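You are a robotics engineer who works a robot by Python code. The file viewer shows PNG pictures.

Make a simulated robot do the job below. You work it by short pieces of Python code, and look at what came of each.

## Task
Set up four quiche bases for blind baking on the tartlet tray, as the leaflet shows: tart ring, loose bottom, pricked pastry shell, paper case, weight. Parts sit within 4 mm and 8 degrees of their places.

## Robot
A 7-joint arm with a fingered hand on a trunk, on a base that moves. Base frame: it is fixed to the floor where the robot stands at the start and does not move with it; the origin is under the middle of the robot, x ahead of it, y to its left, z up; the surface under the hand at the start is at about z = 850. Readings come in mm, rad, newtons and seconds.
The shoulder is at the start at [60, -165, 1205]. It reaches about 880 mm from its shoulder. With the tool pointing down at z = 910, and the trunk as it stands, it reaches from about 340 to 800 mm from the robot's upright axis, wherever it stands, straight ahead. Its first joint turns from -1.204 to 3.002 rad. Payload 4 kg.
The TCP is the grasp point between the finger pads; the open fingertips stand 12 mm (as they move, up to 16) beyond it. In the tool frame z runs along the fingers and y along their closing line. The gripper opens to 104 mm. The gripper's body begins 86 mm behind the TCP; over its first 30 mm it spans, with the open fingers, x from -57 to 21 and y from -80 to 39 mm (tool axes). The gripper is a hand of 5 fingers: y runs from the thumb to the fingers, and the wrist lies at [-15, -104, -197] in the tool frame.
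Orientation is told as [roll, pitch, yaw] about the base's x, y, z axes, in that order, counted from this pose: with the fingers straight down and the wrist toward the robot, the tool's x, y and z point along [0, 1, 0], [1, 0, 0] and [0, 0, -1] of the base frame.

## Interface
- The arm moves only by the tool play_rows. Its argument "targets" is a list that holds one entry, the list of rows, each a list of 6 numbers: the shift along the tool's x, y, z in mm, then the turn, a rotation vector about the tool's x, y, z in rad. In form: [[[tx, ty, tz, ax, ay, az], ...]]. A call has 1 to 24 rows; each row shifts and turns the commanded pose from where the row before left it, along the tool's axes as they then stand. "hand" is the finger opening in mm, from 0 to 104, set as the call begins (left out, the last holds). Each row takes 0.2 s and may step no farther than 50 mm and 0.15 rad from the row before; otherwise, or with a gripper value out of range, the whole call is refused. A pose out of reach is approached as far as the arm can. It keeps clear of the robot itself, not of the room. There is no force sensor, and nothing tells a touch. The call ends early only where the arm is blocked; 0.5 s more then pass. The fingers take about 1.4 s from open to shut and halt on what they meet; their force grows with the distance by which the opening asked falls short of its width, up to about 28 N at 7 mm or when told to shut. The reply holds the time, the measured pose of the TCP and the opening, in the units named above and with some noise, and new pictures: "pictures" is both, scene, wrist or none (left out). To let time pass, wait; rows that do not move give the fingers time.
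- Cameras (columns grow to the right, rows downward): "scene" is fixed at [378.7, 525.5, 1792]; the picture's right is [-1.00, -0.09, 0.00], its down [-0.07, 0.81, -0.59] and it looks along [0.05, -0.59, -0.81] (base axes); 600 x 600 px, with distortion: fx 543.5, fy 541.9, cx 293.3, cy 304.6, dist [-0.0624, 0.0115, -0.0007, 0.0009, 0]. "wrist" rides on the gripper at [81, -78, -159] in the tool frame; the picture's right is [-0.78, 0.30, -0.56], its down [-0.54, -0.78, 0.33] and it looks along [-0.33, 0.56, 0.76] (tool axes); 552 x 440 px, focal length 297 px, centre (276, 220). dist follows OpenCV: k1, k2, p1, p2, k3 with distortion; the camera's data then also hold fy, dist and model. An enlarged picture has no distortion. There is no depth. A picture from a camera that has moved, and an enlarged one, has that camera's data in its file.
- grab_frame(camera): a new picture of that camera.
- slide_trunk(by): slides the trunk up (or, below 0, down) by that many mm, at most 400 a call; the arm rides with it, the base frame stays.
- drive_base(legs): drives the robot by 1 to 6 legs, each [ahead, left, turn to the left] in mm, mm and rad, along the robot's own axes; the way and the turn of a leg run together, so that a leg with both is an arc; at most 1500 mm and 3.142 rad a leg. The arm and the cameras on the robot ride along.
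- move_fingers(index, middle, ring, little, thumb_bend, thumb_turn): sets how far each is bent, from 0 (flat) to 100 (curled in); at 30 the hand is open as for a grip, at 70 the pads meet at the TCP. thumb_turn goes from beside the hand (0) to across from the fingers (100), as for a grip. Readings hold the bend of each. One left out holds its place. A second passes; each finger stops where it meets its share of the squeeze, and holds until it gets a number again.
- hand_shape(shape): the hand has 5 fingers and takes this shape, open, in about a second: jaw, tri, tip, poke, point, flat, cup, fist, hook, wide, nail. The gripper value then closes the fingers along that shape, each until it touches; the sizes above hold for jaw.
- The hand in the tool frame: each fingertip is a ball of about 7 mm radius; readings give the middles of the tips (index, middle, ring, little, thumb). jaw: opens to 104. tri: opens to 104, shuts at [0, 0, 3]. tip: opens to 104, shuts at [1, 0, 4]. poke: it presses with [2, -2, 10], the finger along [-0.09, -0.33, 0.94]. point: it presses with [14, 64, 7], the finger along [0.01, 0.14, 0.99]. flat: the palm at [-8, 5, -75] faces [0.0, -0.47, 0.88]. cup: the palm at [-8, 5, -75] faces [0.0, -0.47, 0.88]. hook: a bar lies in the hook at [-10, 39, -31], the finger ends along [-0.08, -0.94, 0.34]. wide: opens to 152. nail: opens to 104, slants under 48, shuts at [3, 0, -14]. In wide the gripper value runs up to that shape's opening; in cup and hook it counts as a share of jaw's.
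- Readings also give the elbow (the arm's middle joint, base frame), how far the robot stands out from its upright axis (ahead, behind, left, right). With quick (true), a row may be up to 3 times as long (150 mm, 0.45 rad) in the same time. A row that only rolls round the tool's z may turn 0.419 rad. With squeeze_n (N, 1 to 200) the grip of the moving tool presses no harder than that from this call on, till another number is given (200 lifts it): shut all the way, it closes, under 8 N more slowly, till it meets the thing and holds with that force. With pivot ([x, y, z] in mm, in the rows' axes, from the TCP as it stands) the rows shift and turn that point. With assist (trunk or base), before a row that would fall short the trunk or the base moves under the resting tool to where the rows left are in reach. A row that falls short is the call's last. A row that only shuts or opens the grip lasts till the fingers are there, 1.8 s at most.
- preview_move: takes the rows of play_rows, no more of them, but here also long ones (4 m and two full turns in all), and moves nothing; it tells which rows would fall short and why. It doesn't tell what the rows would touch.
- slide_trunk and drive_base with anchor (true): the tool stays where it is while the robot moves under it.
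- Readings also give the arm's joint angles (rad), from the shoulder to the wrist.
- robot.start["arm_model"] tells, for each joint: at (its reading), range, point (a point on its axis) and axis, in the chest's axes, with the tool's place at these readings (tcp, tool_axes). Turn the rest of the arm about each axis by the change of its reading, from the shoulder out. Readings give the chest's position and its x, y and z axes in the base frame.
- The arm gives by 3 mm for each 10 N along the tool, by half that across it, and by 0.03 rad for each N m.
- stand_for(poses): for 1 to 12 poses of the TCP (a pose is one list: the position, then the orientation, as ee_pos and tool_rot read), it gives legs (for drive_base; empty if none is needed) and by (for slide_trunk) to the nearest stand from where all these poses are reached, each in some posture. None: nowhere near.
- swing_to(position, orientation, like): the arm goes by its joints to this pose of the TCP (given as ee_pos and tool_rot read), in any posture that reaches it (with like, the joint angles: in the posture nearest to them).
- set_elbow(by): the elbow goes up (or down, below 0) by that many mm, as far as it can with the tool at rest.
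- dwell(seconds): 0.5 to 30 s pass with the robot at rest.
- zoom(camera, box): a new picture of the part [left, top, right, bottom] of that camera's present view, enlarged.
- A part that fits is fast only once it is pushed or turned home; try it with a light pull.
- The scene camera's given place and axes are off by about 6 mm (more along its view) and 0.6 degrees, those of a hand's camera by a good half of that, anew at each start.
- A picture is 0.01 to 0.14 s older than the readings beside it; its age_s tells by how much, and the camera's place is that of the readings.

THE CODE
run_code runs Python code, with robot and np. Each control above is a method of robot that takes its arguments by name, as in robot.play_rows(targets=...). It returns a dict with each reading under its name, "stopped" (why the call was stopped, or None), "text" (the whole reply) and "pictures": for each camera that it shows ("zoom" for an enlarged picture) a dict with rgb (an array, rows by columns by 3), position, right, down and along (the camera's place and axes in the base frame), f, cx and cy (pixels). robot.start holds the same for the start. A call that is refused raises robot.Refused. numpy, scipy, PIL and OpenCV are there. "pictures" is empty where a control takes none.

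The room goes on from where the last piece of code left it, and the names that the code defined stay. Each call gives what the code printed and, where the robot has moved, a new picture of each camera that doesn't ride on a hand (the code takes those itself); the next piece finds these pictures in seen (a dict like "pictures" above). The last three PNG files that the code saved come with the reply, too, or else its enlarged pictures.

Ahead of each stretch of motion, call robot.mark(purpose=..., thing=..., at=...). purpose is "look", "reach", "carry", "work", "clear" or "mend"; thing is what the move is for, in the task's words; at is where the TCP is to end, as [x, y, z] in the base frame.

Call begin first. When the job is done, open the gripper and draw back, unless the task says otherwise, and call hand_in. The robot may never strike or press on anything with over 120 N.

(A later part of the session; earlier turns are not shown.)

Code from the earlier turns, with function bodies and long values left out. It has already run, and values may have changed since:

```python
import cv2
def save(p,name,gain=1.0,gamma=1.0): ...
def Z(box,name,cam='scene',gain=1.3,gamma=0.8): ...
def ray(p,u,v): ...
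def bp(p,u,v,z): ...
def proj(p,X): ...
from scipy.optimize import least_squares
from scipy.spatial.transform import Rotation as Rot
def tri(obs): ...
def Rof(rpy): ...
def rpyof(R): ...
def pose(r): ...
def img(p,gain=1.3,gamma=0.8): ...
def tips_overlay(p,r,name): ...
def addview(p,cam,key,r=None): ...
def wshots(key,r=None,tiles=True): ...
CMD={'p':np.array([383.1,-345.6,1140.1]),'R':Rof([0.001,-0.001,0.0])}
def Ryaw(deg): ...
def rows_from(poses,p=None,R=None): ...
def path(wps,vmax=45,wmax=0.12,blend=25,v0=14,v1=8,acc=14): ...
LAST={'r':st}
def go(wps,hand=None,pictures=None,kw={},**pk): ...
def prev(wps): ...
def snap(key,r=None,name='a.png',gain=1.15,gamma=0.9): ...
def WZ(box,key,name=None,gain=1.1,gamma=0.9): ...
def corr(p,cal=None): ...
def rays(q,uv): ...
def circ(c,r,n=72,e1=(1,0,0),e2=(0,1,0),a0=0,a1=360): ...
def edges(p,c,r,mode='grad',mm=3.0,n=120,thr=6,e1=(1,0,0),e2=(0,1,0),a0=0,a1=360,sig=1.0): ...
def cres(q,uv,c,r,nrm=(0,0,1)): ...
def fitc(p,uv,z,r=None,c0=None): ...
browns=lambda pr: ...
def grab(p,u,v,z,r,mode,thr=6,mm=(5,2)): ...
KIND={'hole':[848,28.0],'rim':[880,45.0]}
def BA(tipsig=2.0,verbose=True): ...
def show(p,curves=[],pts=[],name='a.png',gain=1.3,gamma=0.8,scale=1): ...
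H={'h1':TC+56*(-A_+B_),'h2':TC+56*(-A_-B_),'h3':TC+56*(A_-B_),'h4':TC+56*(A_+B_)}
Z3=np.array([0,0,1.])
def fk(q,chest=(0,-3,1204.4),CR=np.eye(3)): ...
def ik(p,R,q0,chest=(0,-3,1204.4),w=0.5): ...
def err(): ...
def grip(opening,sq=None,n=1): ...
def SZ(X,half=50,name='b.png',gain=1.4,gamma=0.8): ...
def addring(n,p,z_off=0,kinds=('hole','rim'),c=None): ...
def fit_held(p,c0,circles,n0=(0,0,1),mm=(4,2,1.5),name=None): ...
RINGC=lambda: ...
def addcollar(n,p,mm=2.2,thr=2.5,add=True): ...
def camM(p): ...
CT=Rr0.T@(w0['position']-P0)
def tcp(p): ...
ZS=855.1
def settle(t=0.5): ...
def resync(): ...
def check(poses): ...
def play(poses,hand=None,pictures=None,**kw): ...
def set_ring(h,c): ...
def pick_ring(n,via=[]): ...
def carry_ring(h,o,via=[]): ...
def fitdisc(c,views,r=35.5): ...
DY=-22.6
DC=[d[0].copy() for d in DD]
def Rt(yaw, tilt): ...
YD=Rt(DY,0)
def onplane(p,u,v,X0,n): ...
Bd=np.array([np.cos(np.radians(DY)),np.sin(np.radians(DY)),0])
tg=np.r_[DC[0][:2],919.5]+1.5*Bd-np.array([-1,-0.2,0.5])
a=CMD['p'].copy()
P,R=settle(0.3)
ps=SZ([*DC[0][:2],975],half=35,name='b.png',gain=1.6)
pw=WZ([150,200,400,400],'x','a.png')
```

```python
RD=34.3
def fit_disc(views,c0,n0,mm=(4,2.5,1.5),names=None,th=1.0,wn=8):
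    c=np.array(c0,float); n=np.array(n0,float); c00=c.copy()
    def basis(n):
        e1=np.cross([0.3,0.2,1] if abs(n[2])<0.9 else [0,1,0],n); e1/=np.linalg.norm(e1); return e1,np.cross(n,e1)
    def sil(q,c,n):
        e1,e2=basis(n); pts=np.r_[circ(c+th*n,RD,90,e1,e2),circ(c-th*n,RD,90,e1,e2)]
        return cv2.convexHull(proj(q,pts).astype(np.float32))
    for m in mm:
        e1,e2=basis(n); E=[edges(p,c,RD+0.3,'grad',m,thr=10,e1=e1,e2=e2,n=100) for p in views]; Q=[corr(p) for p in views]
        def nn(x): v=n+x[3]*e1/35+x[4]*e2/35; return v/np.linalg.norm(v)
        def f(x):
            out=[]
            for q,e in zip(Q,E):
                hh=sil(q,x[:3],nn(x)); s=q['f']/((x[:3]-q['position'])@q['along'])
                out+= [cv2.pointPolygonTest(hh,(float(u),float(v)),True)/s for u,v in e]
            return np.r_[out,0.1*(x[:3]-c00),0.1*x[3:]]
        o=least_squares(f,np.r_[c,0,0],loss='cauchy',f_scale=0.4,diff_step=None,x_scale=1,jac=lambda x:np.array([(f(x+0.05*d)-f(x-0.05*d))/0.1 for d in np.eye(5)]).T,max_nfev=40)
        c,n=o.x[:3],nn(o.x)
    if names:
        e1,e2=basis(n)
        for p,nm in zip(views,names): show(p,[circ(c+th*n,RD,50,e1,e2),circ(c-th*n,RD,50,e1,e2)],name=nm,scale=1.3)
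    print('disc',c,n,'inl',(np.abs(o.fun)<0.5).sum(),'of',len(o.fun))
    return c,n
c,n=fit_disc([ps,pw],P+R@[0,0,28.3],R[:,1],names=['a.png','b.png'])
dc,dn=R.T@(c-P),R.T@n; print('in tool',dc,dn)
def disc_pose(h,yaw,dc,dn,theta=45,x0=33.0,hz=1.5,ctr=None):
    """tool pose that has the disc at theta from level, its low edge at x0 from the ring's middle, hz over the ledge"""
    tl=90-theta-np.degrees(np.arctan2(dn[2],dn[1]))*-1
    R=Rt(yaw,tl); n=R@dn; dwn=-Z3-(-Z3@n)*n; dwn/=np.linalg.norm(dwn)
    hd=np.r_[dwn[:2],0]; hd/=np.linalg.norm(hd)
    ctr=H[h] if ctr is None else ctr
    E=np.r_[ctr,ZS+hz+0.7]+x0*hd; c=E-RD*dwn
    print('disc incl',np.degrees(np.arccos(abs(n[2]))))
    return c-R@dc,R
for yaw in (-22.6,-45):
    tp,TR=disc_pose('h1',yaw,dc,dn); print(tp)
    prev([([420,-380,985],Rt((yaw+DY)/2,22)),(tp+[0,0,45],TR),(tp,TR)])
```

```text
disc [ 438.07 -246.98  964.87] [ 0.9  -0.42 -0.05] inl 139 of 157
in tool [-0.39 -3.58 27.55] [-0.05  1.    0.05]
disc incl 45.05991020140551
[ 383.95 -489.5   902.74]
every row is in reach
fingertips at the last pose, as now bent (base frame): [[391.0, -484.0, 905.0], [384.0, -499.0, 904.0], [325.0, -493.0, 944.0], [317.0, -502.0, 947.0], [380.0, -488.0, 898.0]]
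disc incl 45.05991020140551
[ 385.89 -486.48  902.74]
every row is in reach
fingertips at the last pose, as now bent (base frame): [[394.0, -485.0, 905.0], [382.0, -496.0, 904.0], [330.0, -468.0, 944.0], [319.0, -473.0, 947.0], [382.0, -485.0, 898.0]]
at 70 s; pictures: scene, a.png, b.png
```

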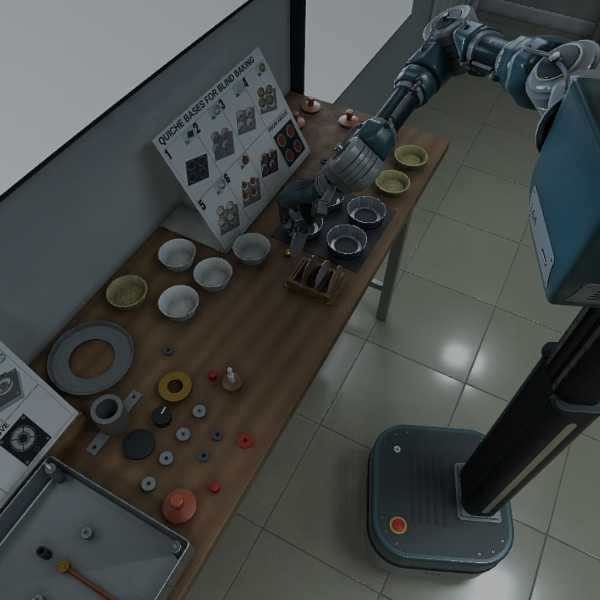

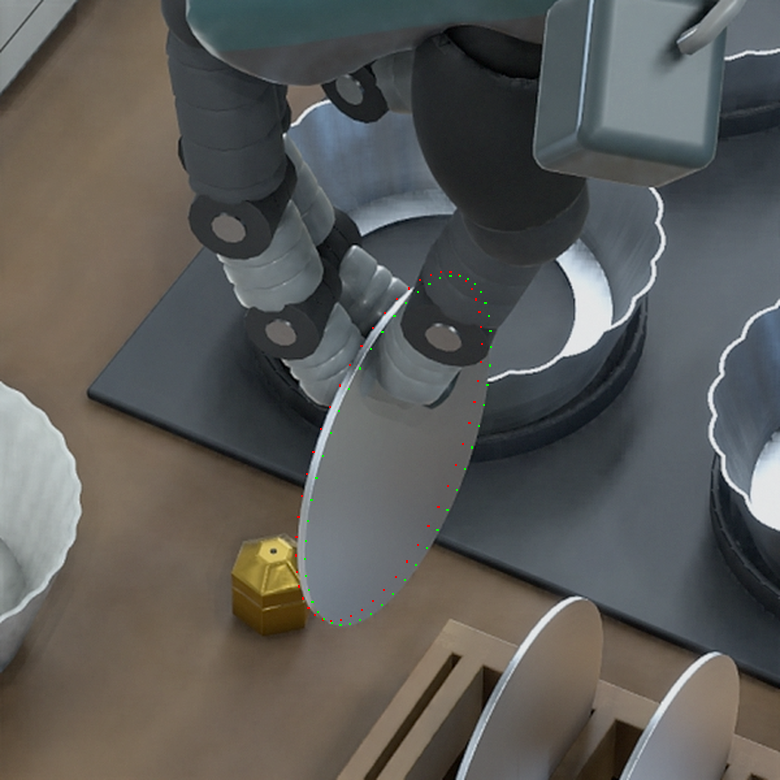

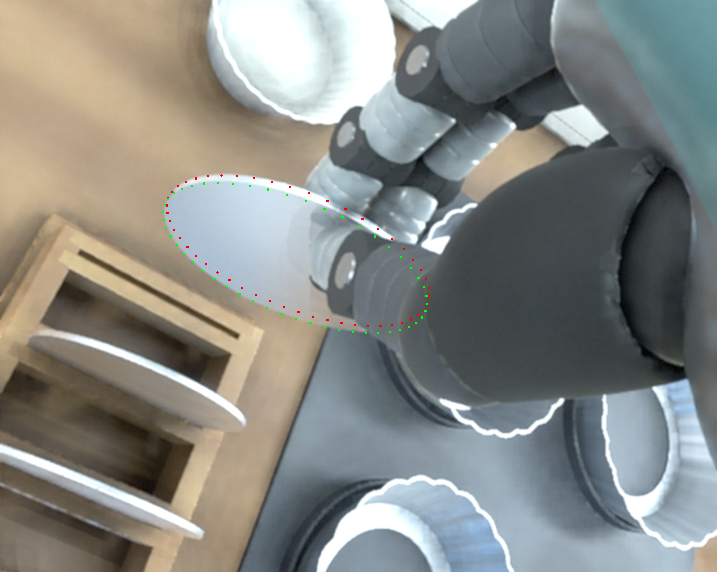

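```python
YAWP=-30
tp,TR=disc_pose('h1',YAWP,dc,dn,theta=47)
go([([420,-380,985],Rt((YAWP+DY)/2,22)),(tp+[0,0,55],TR),(tp+[0,0,30],TR)],blend=35,v1=5)
def look_disc(dc,dn,names=['a.png','b.png']):
    P,R=settle(0.6)
    ps=SZ(P+R@dc,half=35,name=None); pw=WZ([150,200,400,400],'x')
    c,n=fit_disc([ps,pw],P+R@dc,R@dn,names=names); print('in tool',R.T@(c-P),R.T@n)
    return P,R,c,n,ps,pw
P,R,c,n,ps,pw=look_disc(dc,dn)
```

```text
disc incl 47.0558709710437
t 72.5 pos [ 382.4 -490.3  934.7] err [-3.44 -1.04  0.52] rot [0.03 0.06 0.38] gap 0.0 elbow [97.0, -489.4, 1290.4] q [0.384, 1.33, -1.644, 1.702, -0.904, -1.395, 2.66]
settled [ 384.71 -490.67  934.45] err [-1.13 -1.41  0.27] rot [-0.03 -0.1   0.41]
disc [ 400.94 -501.4   910.17] [ 0.62 -0.44  0.65] inl 85 of 142
in tool [-1.33 -3.91 30.84] [-0.07  0.99  0.09]
at 73 s; pictures: scene, a.png, b.png
```

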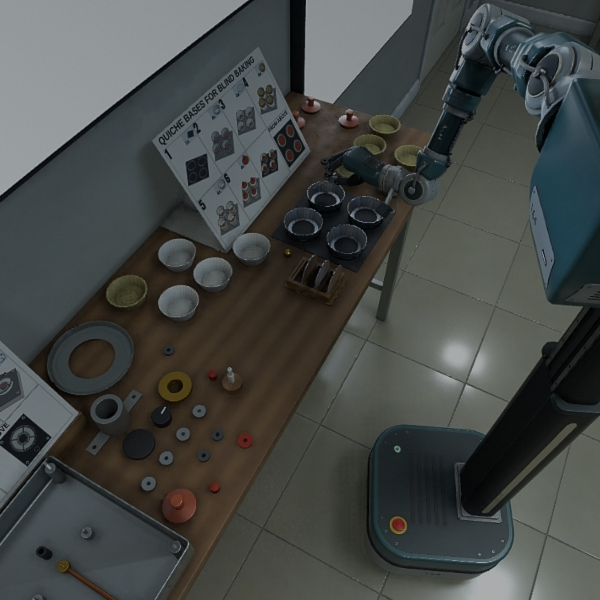

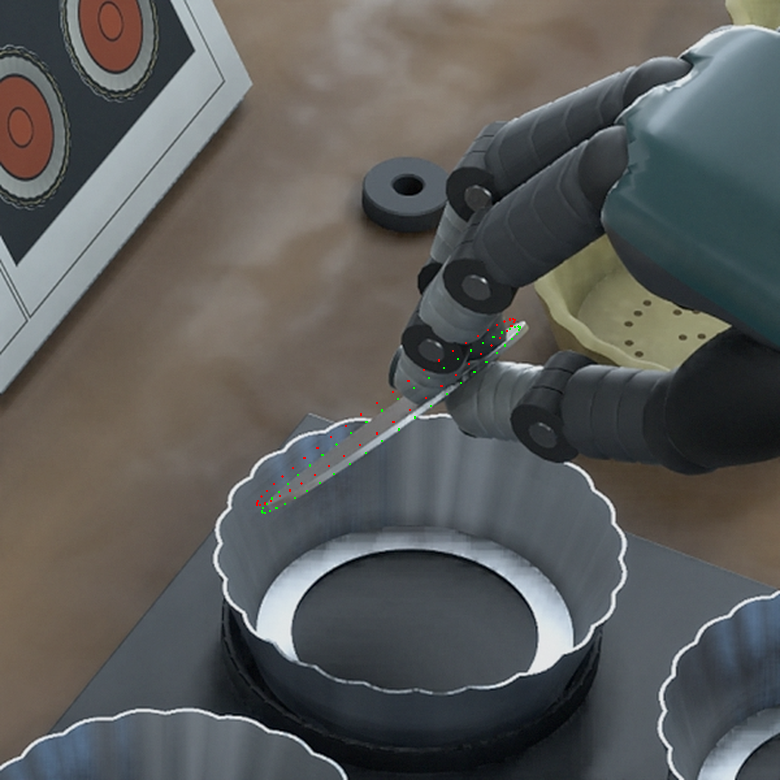

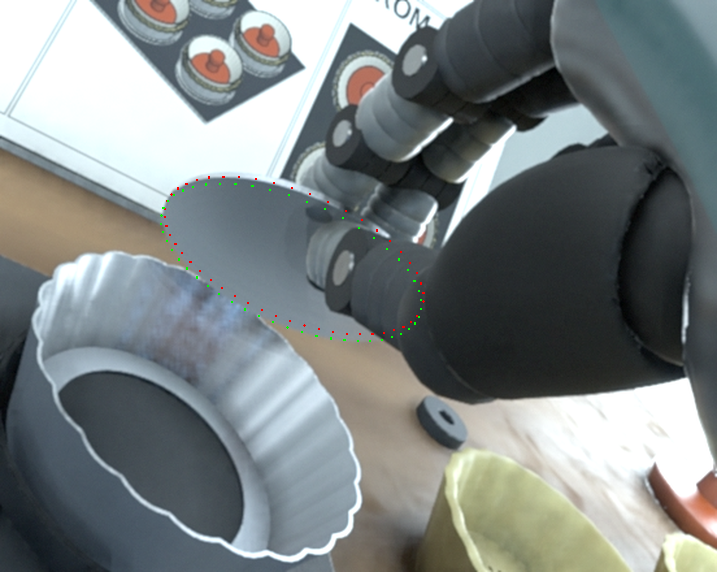

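```python
RIMC=lambda: [(0,KIND['hole'][1],'grad',8),(24.7,45.05,'ridge',4)]
def rimfit(p,h,z=None):
    z=ZS+24.7 if z is None else z
    e=edges(p,[*H[h],z],45.05,'ridge',3,thr=6,n=160); x,res=fitc(p,e,z,r=45.05,c0=H[h]); return x,e[res<1.2]
for p_ in (ps,pw):
    x,e=rimfit(p_,'h1'); print(x-H['h1'],len(e))
show(pw,[circ([*H['h1'],ZS+24.7],45,60),circ([*H['h1'],ZS],27.65,60)],name='b.png',scale=1.6,gain=1.1)
def fit_disc_pts(views,E,c0,n0,th=1.0):
    c=np.array(c0,float); n=np.array(n0,float)
    def basis(n):
        e1=np.cross([0.3,0.2,1] if abs(n[2])<0.9 else [0,1,0],n); e1/=np.linalg.norm(e1); return e1,np.cross(n,e1)
    e1,e2=basis(n); Q=[corr(p) for p in views]
    def nn(x): v=n+x[3]*e1/35+x[4]*e2/35; return v/np.linalg.norm(v)
    def f(x):
        out=[]; m=nn(x); b1,b2=basis(m); pts=np.r_[circ(x[:3]+th*m,RD,90,b1,b2),circ(x[:3]-th*m,RD,90,b1,b2)]
        for q,e in zip(Q,E):
            hh=cv2.convexHull(proj(q,pts).astype(np.float32)); s=q['f']/((x[:3]-q['position'])@q['along'])
            out+= [cv2.pointPolygonTest(hh,(float(u),float(v)),True)/s for u,v in e]
        return np.r_[out,0.03*(x[:3]-c),0.03*x[3:]]
    o=least_squares(f,np.r_[c,0,0],jac=lambda x:np.array([(f(x+0.05*d)-f(x-0.05*d))/0.1 for d in np.eye(5)]).T,max_nfev=60)
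    print(o.fun); return o.x[:3],nn(o.x)
Es=np.array([(268,508),(285,505),(330,478),(380,443),(440,402),(500,354),(527,328),(522,321),(400,399),(350,432),(300,472)])/1.3
Ew=np.array([(163,213),(172,190),(200,177),(240,177),(290,187),(175,252),(215,283),(270,315),(330,335),(370,341)])/1.3
c,n=fit_disc_pts([ps,pw],[Es,Ew],c,n); print(c,n,'in tool',R.T@(c-P),R.T@n)
def dcurves(c,n):
    e1=np.cross([0.3,0.2,1] if abs(n[2])<0.9 else [0,1,0],n); e1/=np.linalg.norm(e1); e2=np.cross(n,e1)
    return [circ(c+n,RD,40,e1,e2),circ(c-n,RD,40,e1,e2)]
show(ps,dcurves(c,n)+[circ([*H['h1'],ZS+24.7],45,60),circ([*H['h1'],ZS],27.65,60)],name='a.png',scale=1.6)
```

```text
[-0.66  0.18] 125
[-1.05  0.81] 117
[ 0.4   0.26  0.34  0.65  0.29  0.43  0.09  0.18  1.15  0.59  0.78 -0.11 -0.57  0.16  0.9   1.01 -0.31  1.17  1.04  0.72  0.06 -0.04  0.05  0.05 -0.01 -0.  ]
[ 399.52 -499.75  911.86] [ 0.62 -0.44  0.65] in tool [-0.6  -4.13 28.19] [-0.08  0.99  0.1 ]
at 73 s; pictures: b.png, a.png
```

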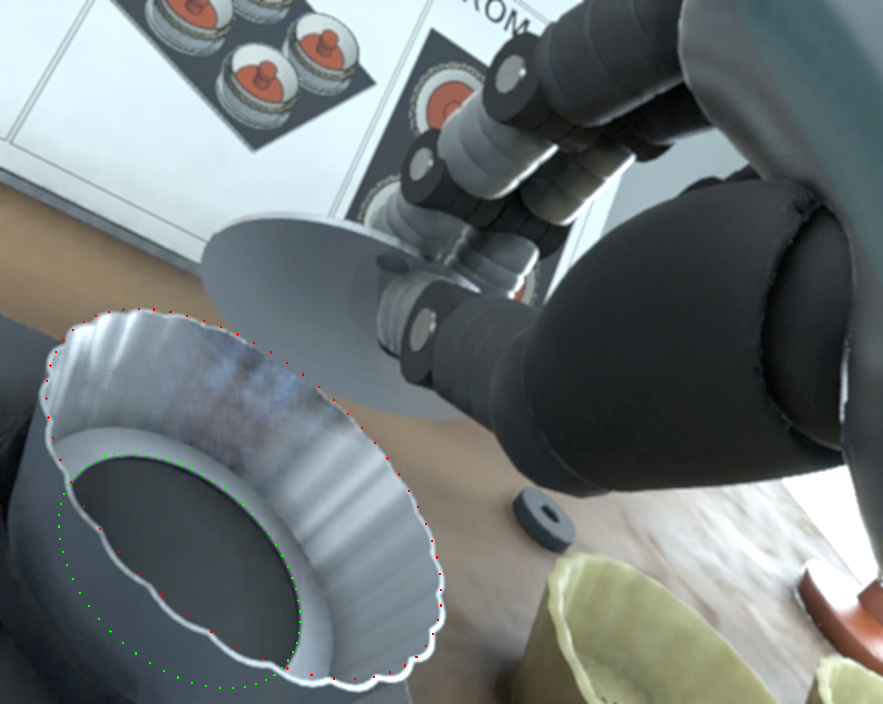

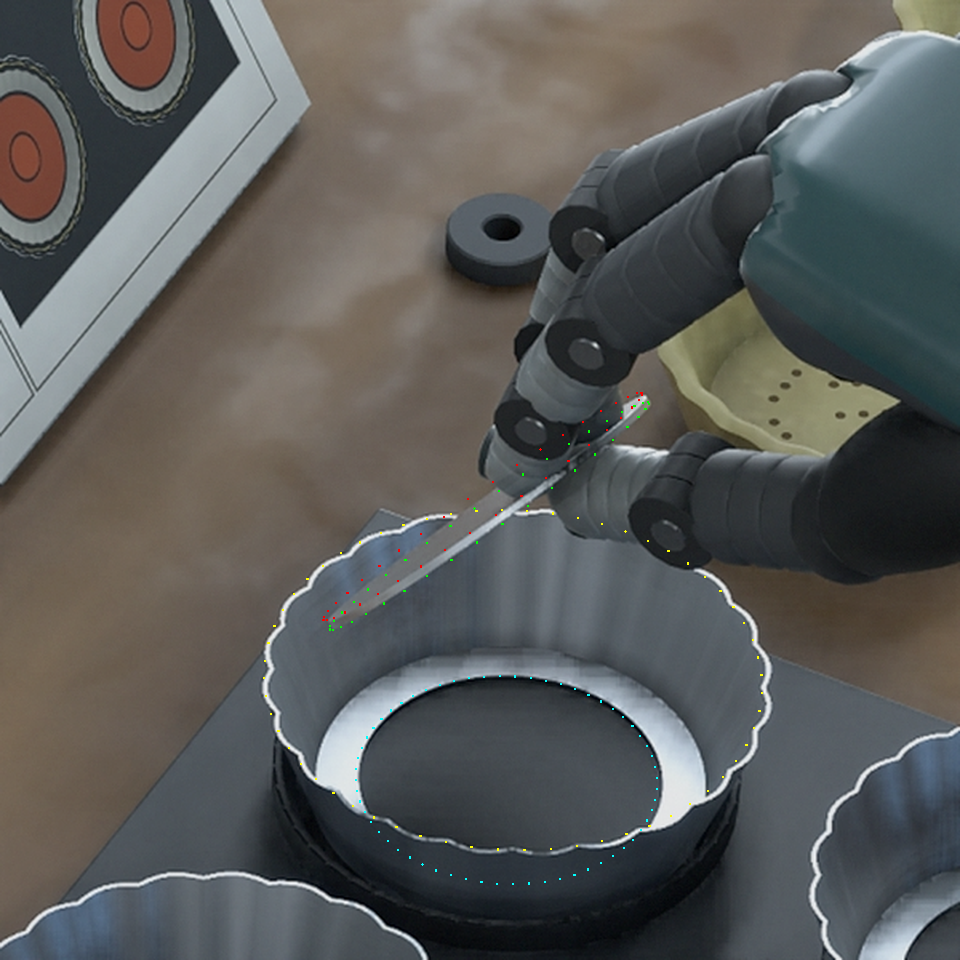

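```python
RD=34.0
def lower_disc(h,c,n,P,R,ctr,theta=45,x0=33.5,hz=0.8):
    dwn=-Z3-(-Z3@n)*n; dwn/=np.linalg.norm(dwn); E=c+RD*dwn
    hd=np.r_[dwn[:2],0]; hd/=np.linalg.norm(hd); inc=np.degrees(np.arccos(abs(n[2])))
    dR=Rot.from_rotvec(np.cross(hd,Z3)*np.radians(inc-theta)).as_matrix()
    Et=np.r_[ctr,ZS+hz]+x0*hd
    Pn=Et+dR@(P-E); tp=CMD['p']+(Pn-P); TR=dR@CMD['R']
    print('edge now',E,'to',Et,'incl',inc,'->',np.degrees(np.arccos(abs((dR@n)[2]))),'tcp',Pn)
    go([(tp+[0,0,10],TR),(tp,TR)],vmax=12,v0=8,v1=3,acc=4,blend=5)
    return R.T@(c-P),R.T@n
dc,dn=lower_disc('h1',c,n,P,R,H['h1']+[-0.7,0.3])
P,R=settle(0.4)
ps=SZ([*H['h1'],885],half=35,name=None); pw=WZ([150,200,400,400],'x')
show(ps,dcurves(P+R@dc,R@dn),name='a.png',scale=1.5); show(pw,dcurves(P+R@dc,R@dn),name='b.png',scale=1.6)
```

```text
edge now [ 417.37 -512.54  885.9 ] to [ 419.09 -512.1   855.9 ] incl 49.76088417851859 -> 45.0 tcp [ 383.26 -487.96  901.02]
t 73.8 pos [ 381.5 -485.5  902.5] err [-2.89  1.05  1.75] rot [0.08 0.47 0.28] gap 0.0 elbow [105.2, -475.3, 1246.9] q [0.333, 1.196, -1.644, 1.534, -0.949, -1.484, 2.707]
settled [ 382.27 -486.9   902.53] err [-2.11 -0.35  1.78] rot [0.05 0.29 0.29]
at 74 s; pictures: scene, a.png, b.png
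```

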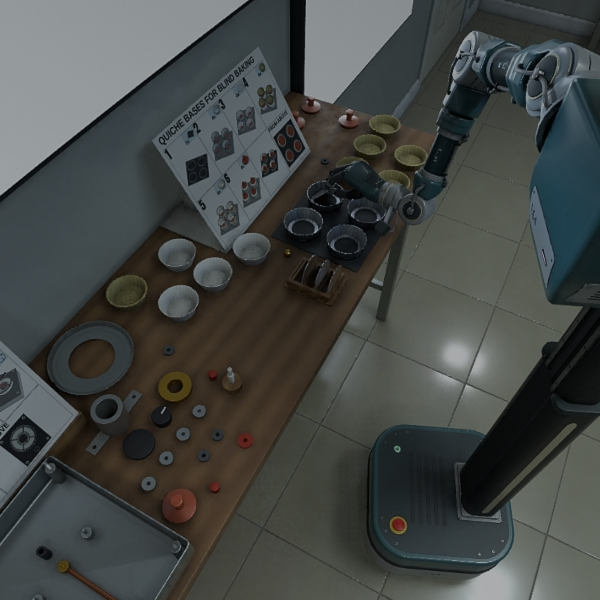

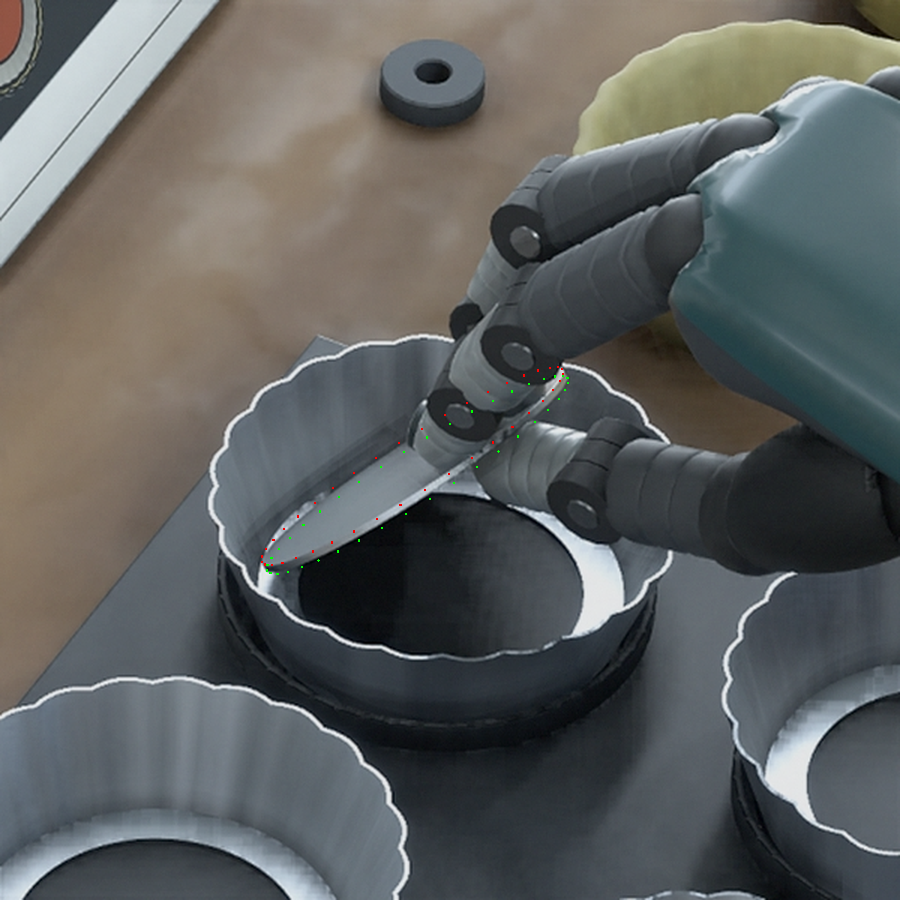

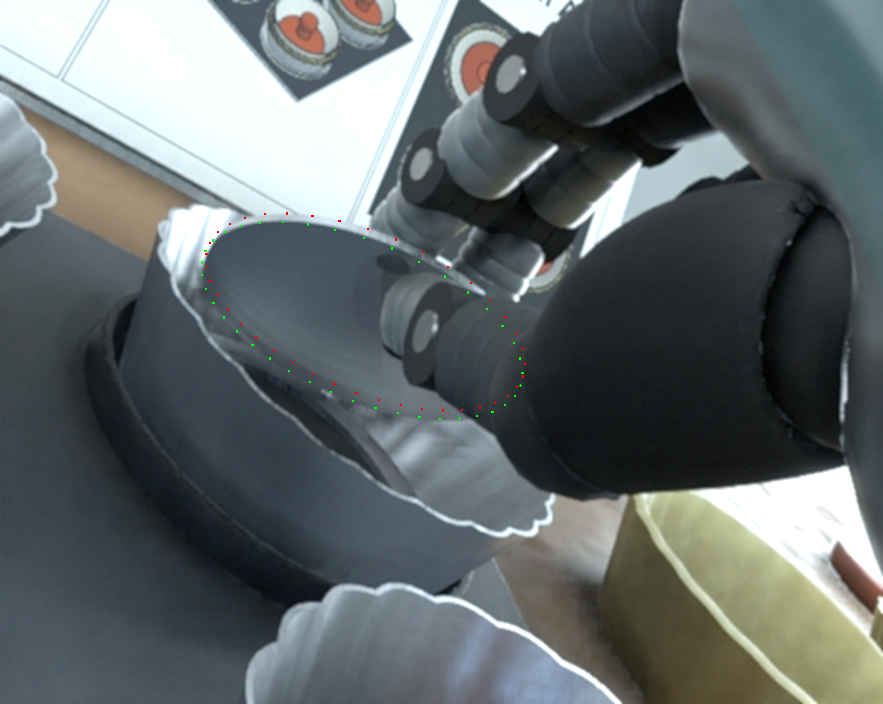

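```python
def release_disc(h):
    robot.mark(purpose='clear',thing='loose bottom',at=list(CMD['p']+[0,0,50]))
    grip(14)
    SZ([*H[h],885],half=35,name='b.png')
    TR=CMD['R']; hd=np.r_[TR[:2,2],0]; hd/=np.linalg.norm(hd); a=CMD['p'].copy()
    go([(a-22*hd+[0,0,7],TR),(a-32*hd+[0,0,45],TR)],vmax=18,v0=4,v1=10,acc=2,blend=8)
    settle(0.3)
    return SZ([*H[h],870],half=35,name='a.png')
ps=release_disc('h1'); pw=WZ([60,200,360,440],'x','c.png')
```

```text
t 75.3 gap 15.2 pos [381.5, -485.6, 902.6] tips [[8.4, 12.8, 3.3], [-9.2, 13.9, 4.0], [-25.1, -6.4, -56.8], [-35.6, -7.6, -64.3], [0.2, -14.8, 2.6]] bend [65.0, 65.0, 96.0, 98.0, 64.0, 100.0] None
t 77.3 pos [ 355.3 -470.2  947.5] err [-1.49  0.15  1.75] rot [-0.01  0.52  0.26] gap 15.2 elbow [90.5, -487.4, 1286.1] q [0.302, 1.321, -1.637, 1.763, -0.965, -1.56, 2.632]
settled [ 356.79 -471.34  947.37] err [-0.   -0.99  1.62] rot [-0.05  0.41  0.25]
at 77 s; pictures: scene, b.png, a.png, c.png
```

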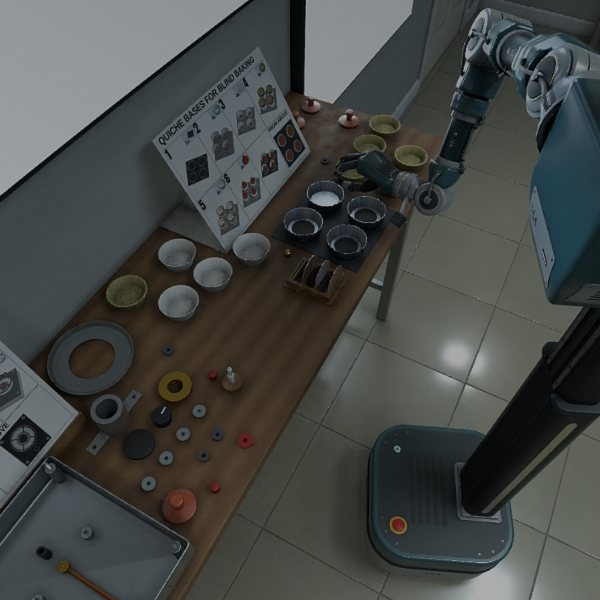

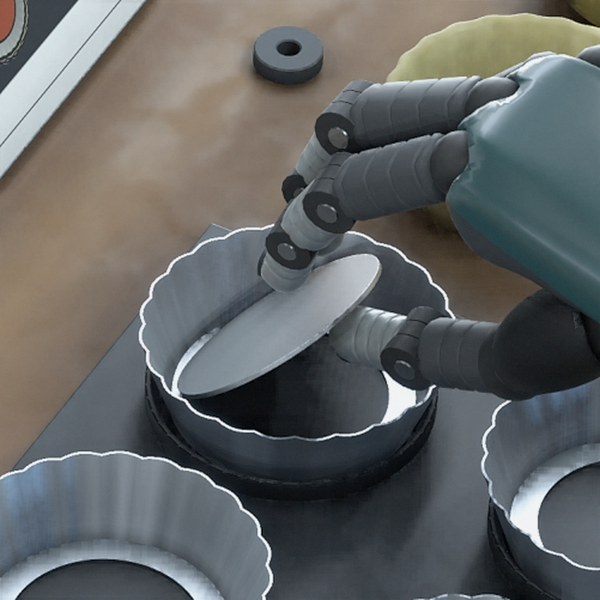

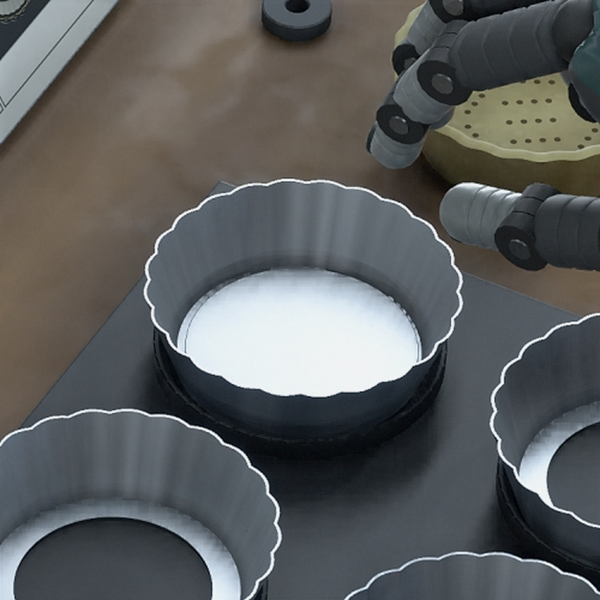

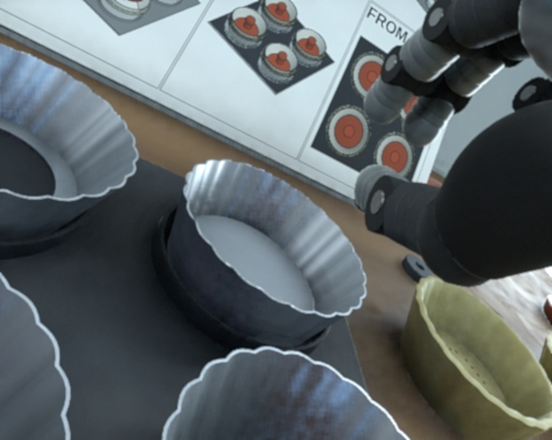

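```python
DC0,DN0=np.array([-0.5,-4,28.]),np.array([-0.06,0.994,0.09])
def pick_disc(i):
    robot.mark(purpose='reach',thing='loose bottom',at=[*DC[i][:2],919])
    a=CMD['p'].copy(); tg=np.r_[DC[i][:2],919.5]+1.2*Bd
    mid=(a+tg)/2+[12,0,0]; mid[2]=985
    go([(mid,Rt((YAWP+DY)/2,20)),(tg+[1,0,55],YD),(tg+[1,0,24],YD)],blend=30,v1=5)
    P,R=settle(0.6); P2,_=pose(LAST['r'])
    d=np.clip(tg[:2]-P[:2],-3,3); t=np.r_[CMD['p'][:2]+0.8*d,919.0]; print('corr',d)
    go([(t+[0,0,14],YD),(t,YD)],vmax=12,v0=8,v1=4,acc=4,blend=5)
    P,R=settle(0.3); o=R.T@(DC[i]-P); print('disc in tool',o)
    WZ([200,200,380,344],'x','c.png')
    assert abs(o[1])<4 and abs(o[0])<4 and 26<o[2]<31
    grip(0,sq=15)
    return np.array([o[0],-4,o[2]])
def carry_disc(h,dc,dn=DN0):
    robot.mark(purpose='carry',thing='loose bottom',at=[*H[h],902])
    a=CMD['p'].copy(); tp,TR=disc_pose(h,YAWP,dc,dn,theta=47)
    mid=(a+tp)/2+[15,0,0]; mid[2]=988
    ps_=path([(a+[0,0,45],YD),(a+[0,0,72],YD),(mid,Rt((YAWP+DY)/2,22)),(tp+[1.5,0.5,55],TR),(tp+[1.5,0.5,30],TR)],blend=25,v0=6,v1=5,acc=10)
    play(ps_)
    P,R=settle(0.6)
    ps=SZ(P+R@dc,half=35,name=None); pw=WZ([150,200,400,400],'x')
    c,n=fit_disc([pw],P+R@dc,R@dn,mm=(2.5,1.5),th=0.75)
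    # depth along the camera's ray is kept from the known grip
    o=R.T@(c-P); v=(o-CT)/np.linalg.norm(o-CT); o=o+v*(dc[2]-o[2])/v[2]; c=P+R@o
    print('in tool',o,R.T@n)
    x,e=rimfit(ps,h); print('ring (scene)',x-H[h],len(e))
    show(ps,dcurves(c,n),name='a.png',scale=1.3); show(pw,dcurves(c,n),name='b.png',scale=1.3)
    return P,R,c,n,x
dc=pick_disc(1)
P,R,c,n,x=carry_disc('h2',dc)
```

```text
t 79.8 pos [ 412.9 -234.8  945.4] err [-1.4   1.23  1.9 ] rot [-0.04  0.2   0.03] gap 15.2 elbow [166.6, -464.6, 1261.7] q [0.703, 1.136, -1.459, 2.149, 0.19, -1.264, 1.737]
settled [ 412.64 -235.64  942.24] err [-1.66  0.39 -1.26] rot [-0.15  0.09  0.05]
corr [ 0.66 -0.39]
t 80.9 pos [ 412.4 -236.5  921.7] err [-2.43 -0.16  2.7 ] rot [-0.04  0.2   0.03] gap 15.2 elbow [164.7, -460.0, 1254.1] q [0.665, 1.108, -1.468, 2.087, 0.145, -1.225, 1.759]
settled [ 413.08 -236.6   919.56] err [-1.75 -0.27  0.56] rot [0.02 0.05 0.11]
disc in tool [ 0.62 -1.19 29.16]
t 82.4 gap 0.0 pos [412.6, -236.7, 921.2] tips [[8.2, 4.7, 3.4], [-8.5, 4.2, 2.9], [-24.7, -6.4, -59.7], [-36.0, -7.0, -66.9], [0.8, -6.6, 1.6]] bend [70.0, 71.0, 98.0, 99.0, 69.0, 100.0] None
disc incl 47.103238404613535
t 85.6 pos [ 279.3 -443.7  936.5] err [-4.01 -0.42  1.86] rot [0.25 0.44 0.09] gap 0.0 elbow [79.4, -490.3, 1280.8] q [0.236, 1.302, -1.775, 1.834, -1.004, -1.737, 2.679]
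settled [ 280.06 -443.67  935.96] err [-3.25 -0.4   1.33] rot [0.26 0.22 0.15]
disc [ 293.79 -451.57  913.53] [ 0.62 -0.37  0.69] inl 55 of 69
in tool [-1.1  -5.08 29.16] [-0.01  1.    0.07]
ring (scene) [0.71 0.53] 126
at 86 s; pictures: scene, c.png, a.png, b.png
```

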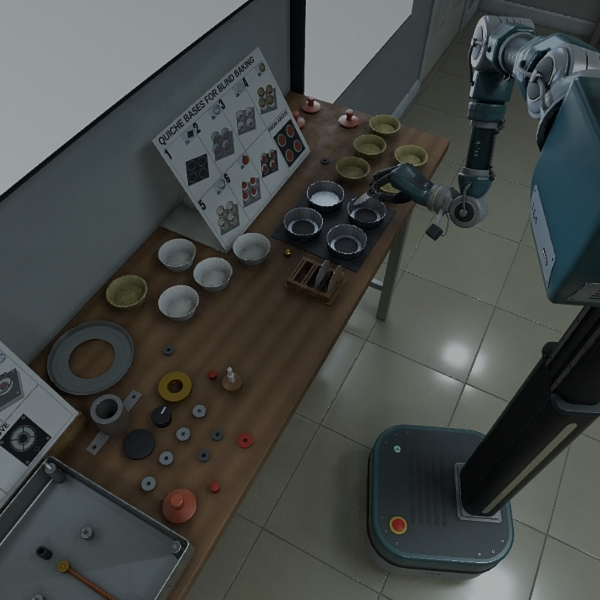

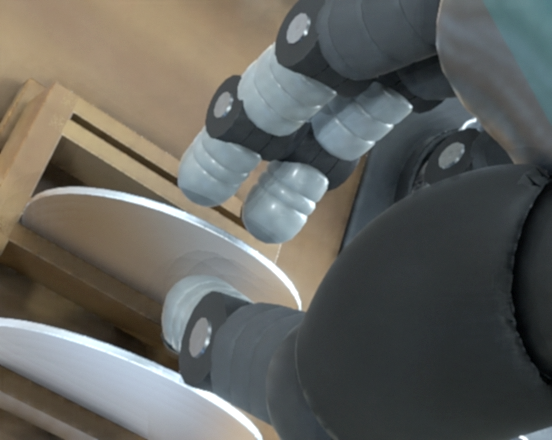

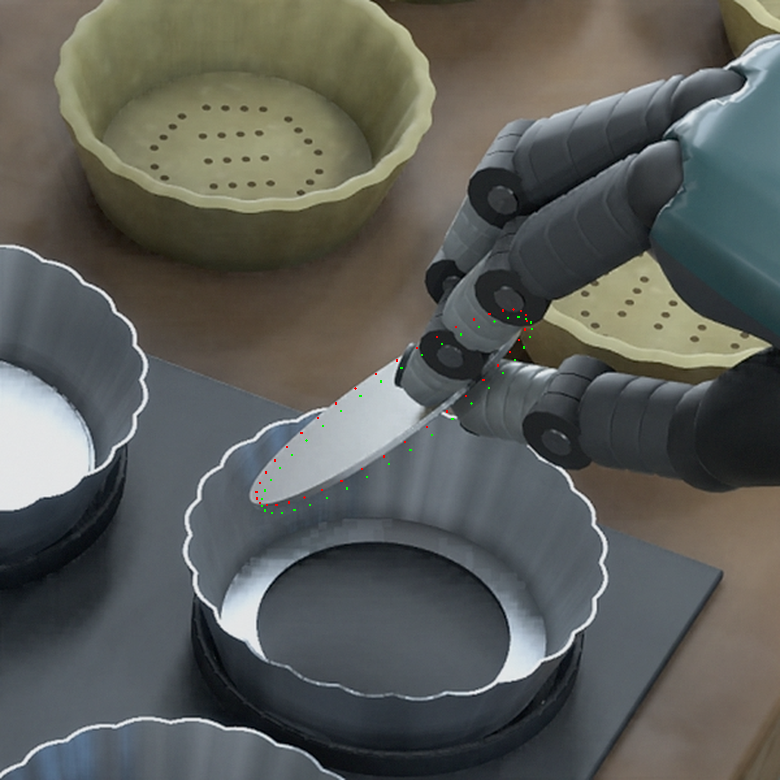

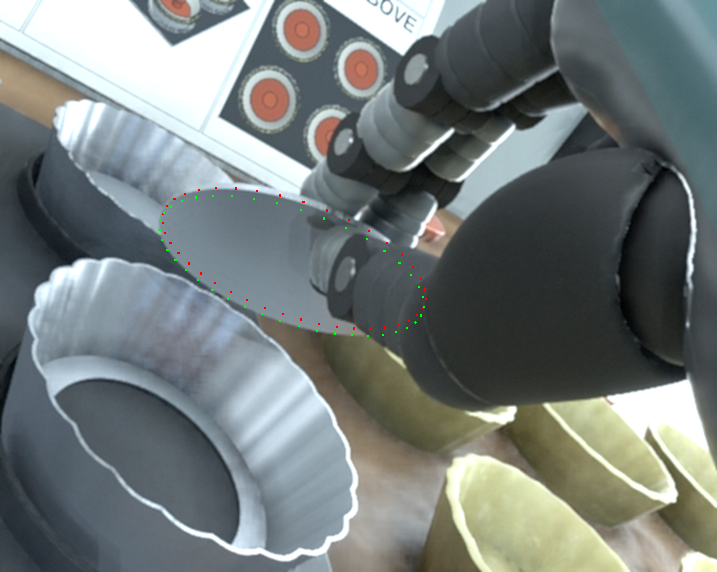

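```python
def refine(c,n):
    ps=SZ(c,half=35,name=None); pw=WZ([150,200,400,400],'x')
    c2,n2=fit_disc([ps,pw],c,n,mm=(3,2,1.2),th=0.75); print('shift',c2-c)
    show(ps,dcurves(c2,n2),name='c.png',scale=1.3)
    return (c2,n2) if np.linalg.norm(c2-c)<3 else (c,n)
c,n=refine(c,n)
dc,dn=lower_disc('h2',c,n,P,R,x)
settle(0.3)
ps=release_disc('h2')
```

```text
disc [ 297.04 -455.48  911.55] [ 0.62 -0.38  0.68] inl 109 of 145
shift [ 1.71 -1.83 -1.09]
edge now [ 316.73 -467.6   886.62] to [ 319.75 -464.19  855.9 ] incl 47.153930071244346 -> 45.0 tcp [ 281.53 -439.3   903.57]
t 87.0 pos [ 281.8 -437.9  903. ] err [-2.97  1.    0.76] rot [0.3  0.32 0.31] gap 0.0 elbow [83.7, -471.1, 1243.6] q [0.206, 1.187, -1.761, 1.688, -1.004, -1.77, 2.71]
settled [ 282.25 -439.15  902.93] err [-2.53 -0.24  0.7 ] rot [0.32 0.17 0.19]
t 88.5 gap 14.2 pos [281.7, -438.0, 903.2] tips [[8.1, 14.1, 3.9], [-8.4, 13.9, 2.9], [-24.5, -6.3, -57.3], [-37.3, -8.3, -63.8], [-0.2, -14.8, 3.5]] bend [65.0, 65.0, 96.0, 98.0, 65.0, 100.0] None
t 91.2 pos [ 254.9 -423.1  947.6] err [-2.18 -0.22  0.36] rot [0.23 0.35 0.11] gap 15.0 elbow [74.2, -484.9, 1270.3] q [0.162, 1.283, -1.77, 1.883, -1.063, -1.857, 2.641]
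settled [ 254.88 -423.19  948.36] err [-2.19 -0.31  1.12] rot [0.13 0.17 0.24]
at 91 s; pictures: scene, c.png, b.png, a.png
```

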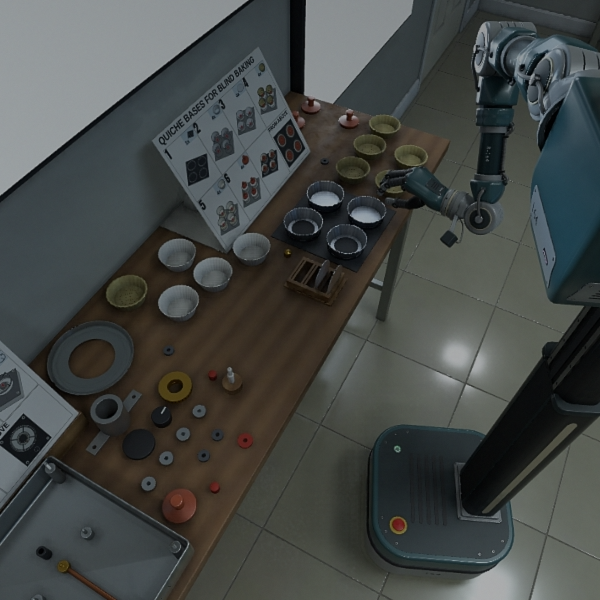

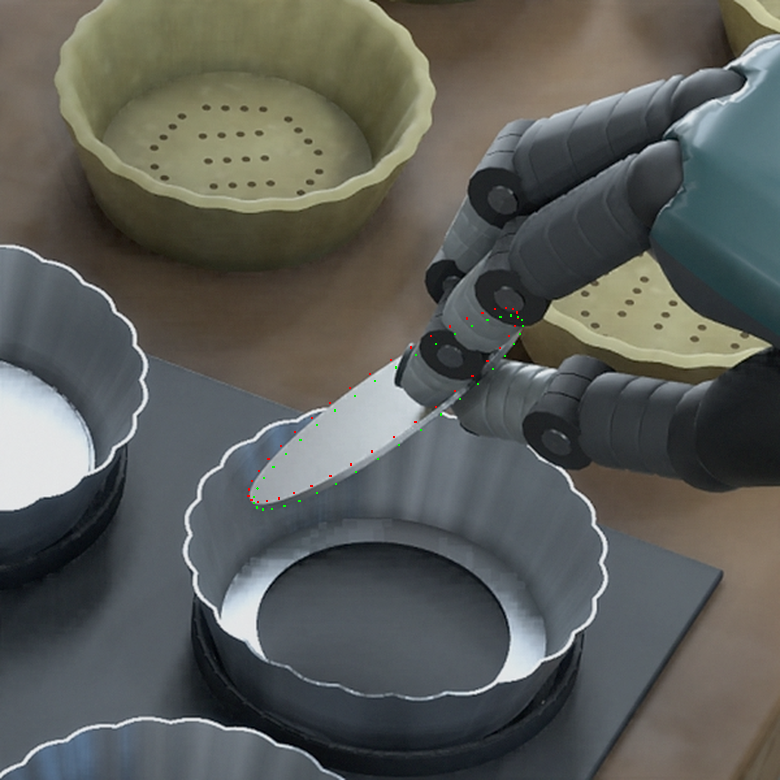

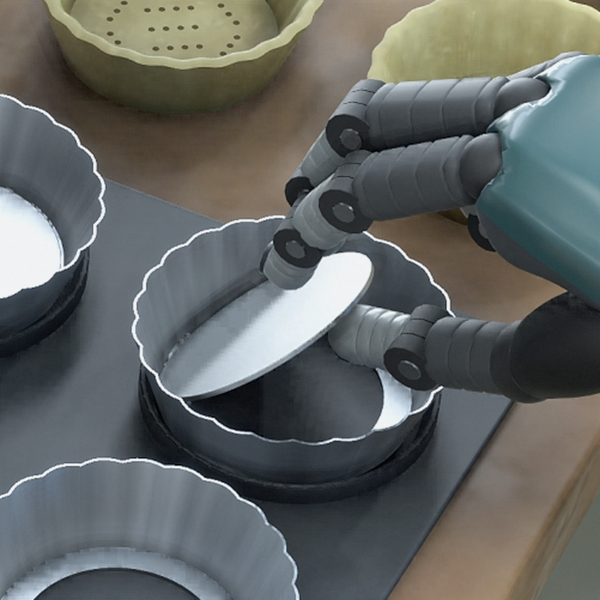

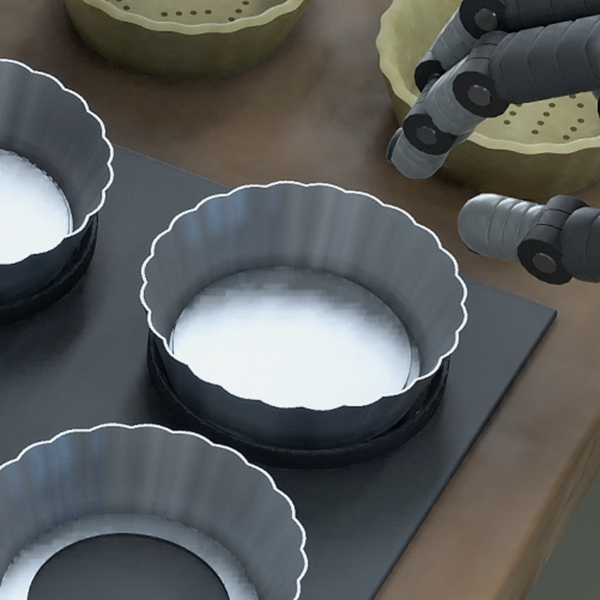

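```python
dc=pick_disc(2)
P,R,c,n,x=carry_disc('h3',dc)
c,n=refine(c,n)
```

```text
t 94.4 pos [ 383.4 -224.   944.6] err [-3.29  0.49  1.1 ] rot [0.22 0.09 0.14] gap 15.0 elbow [157.0, -465.5, 1260.1] q [0.677, 1.15, -1.496, 2.227, 0.133, -1.316, 1.794]
settled [ 385.15 -224.73  943.98] err [-1.53 -0.24  0.48] rot [ 0.16 -0.06  0.09]
corr [0.53 0.24]
t 95.6 pos [ 383.9 -224.3  920.2] err [-3.21 -0.01  1.2 ] rot [0.09 0.21 0.2 ] gap 15.0 elbow [159.8, -463.2, 1250.9] q [0.639, 1.117, -1.504, 2.162, 0.087, -1.279, 1.815]
settled [ 384.13 -225.51  919.37] err [-2.99 -1.22  0.37] rot [0.19 0.02 0.16]
disc in tool [ 1.46 -0.11 28.54]
t 97.1 gap 0.0 pos [384.0, -224.7, 920.3] tips [[9.0, 5.1, 3.6], [-9.1, 5.3, 3.0], [-24.8, -6.7, -59.9], [-36.3, -8.6, -66.3], [0.3, -5.4, 2.0]] bend [70.0, 71.0, 98.0, 99.0, 70.0, 100.0] None
disc incl 47.103238404613535
t 100.3 pos [ 328.6 -341.9  934.3] err [-0.4   0.07  0.08] rot [0.22 0.46 0.28] gap 0.0 elbow [106.4, -458.0, 1225.7] q [0.29, 1.117, -1.709, 1.93, -0.979, -1.806, 2.389]
settled [ 327.87 -341.85  934.47] err [-1.13  0.12  0.25] rot [0.26 0.16 0.32]
disc [ 340.72 -348.04  914.48] [ 0.64 -0.3   0.71] inl 55 of 69
in tool [-1.08 -3.47 28.54] [0.06 1.   0.05]
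ring (scene) [-1.19 -0.11] 107
disc [ 345.01 -353.32  912.16] [ 0.65 -0.31  0.69] inl 102 of 148
shift [ 1.27 -1.24 -0.6 ]
at 100 s; pictures: scene, a.png, b.png, c.png
```

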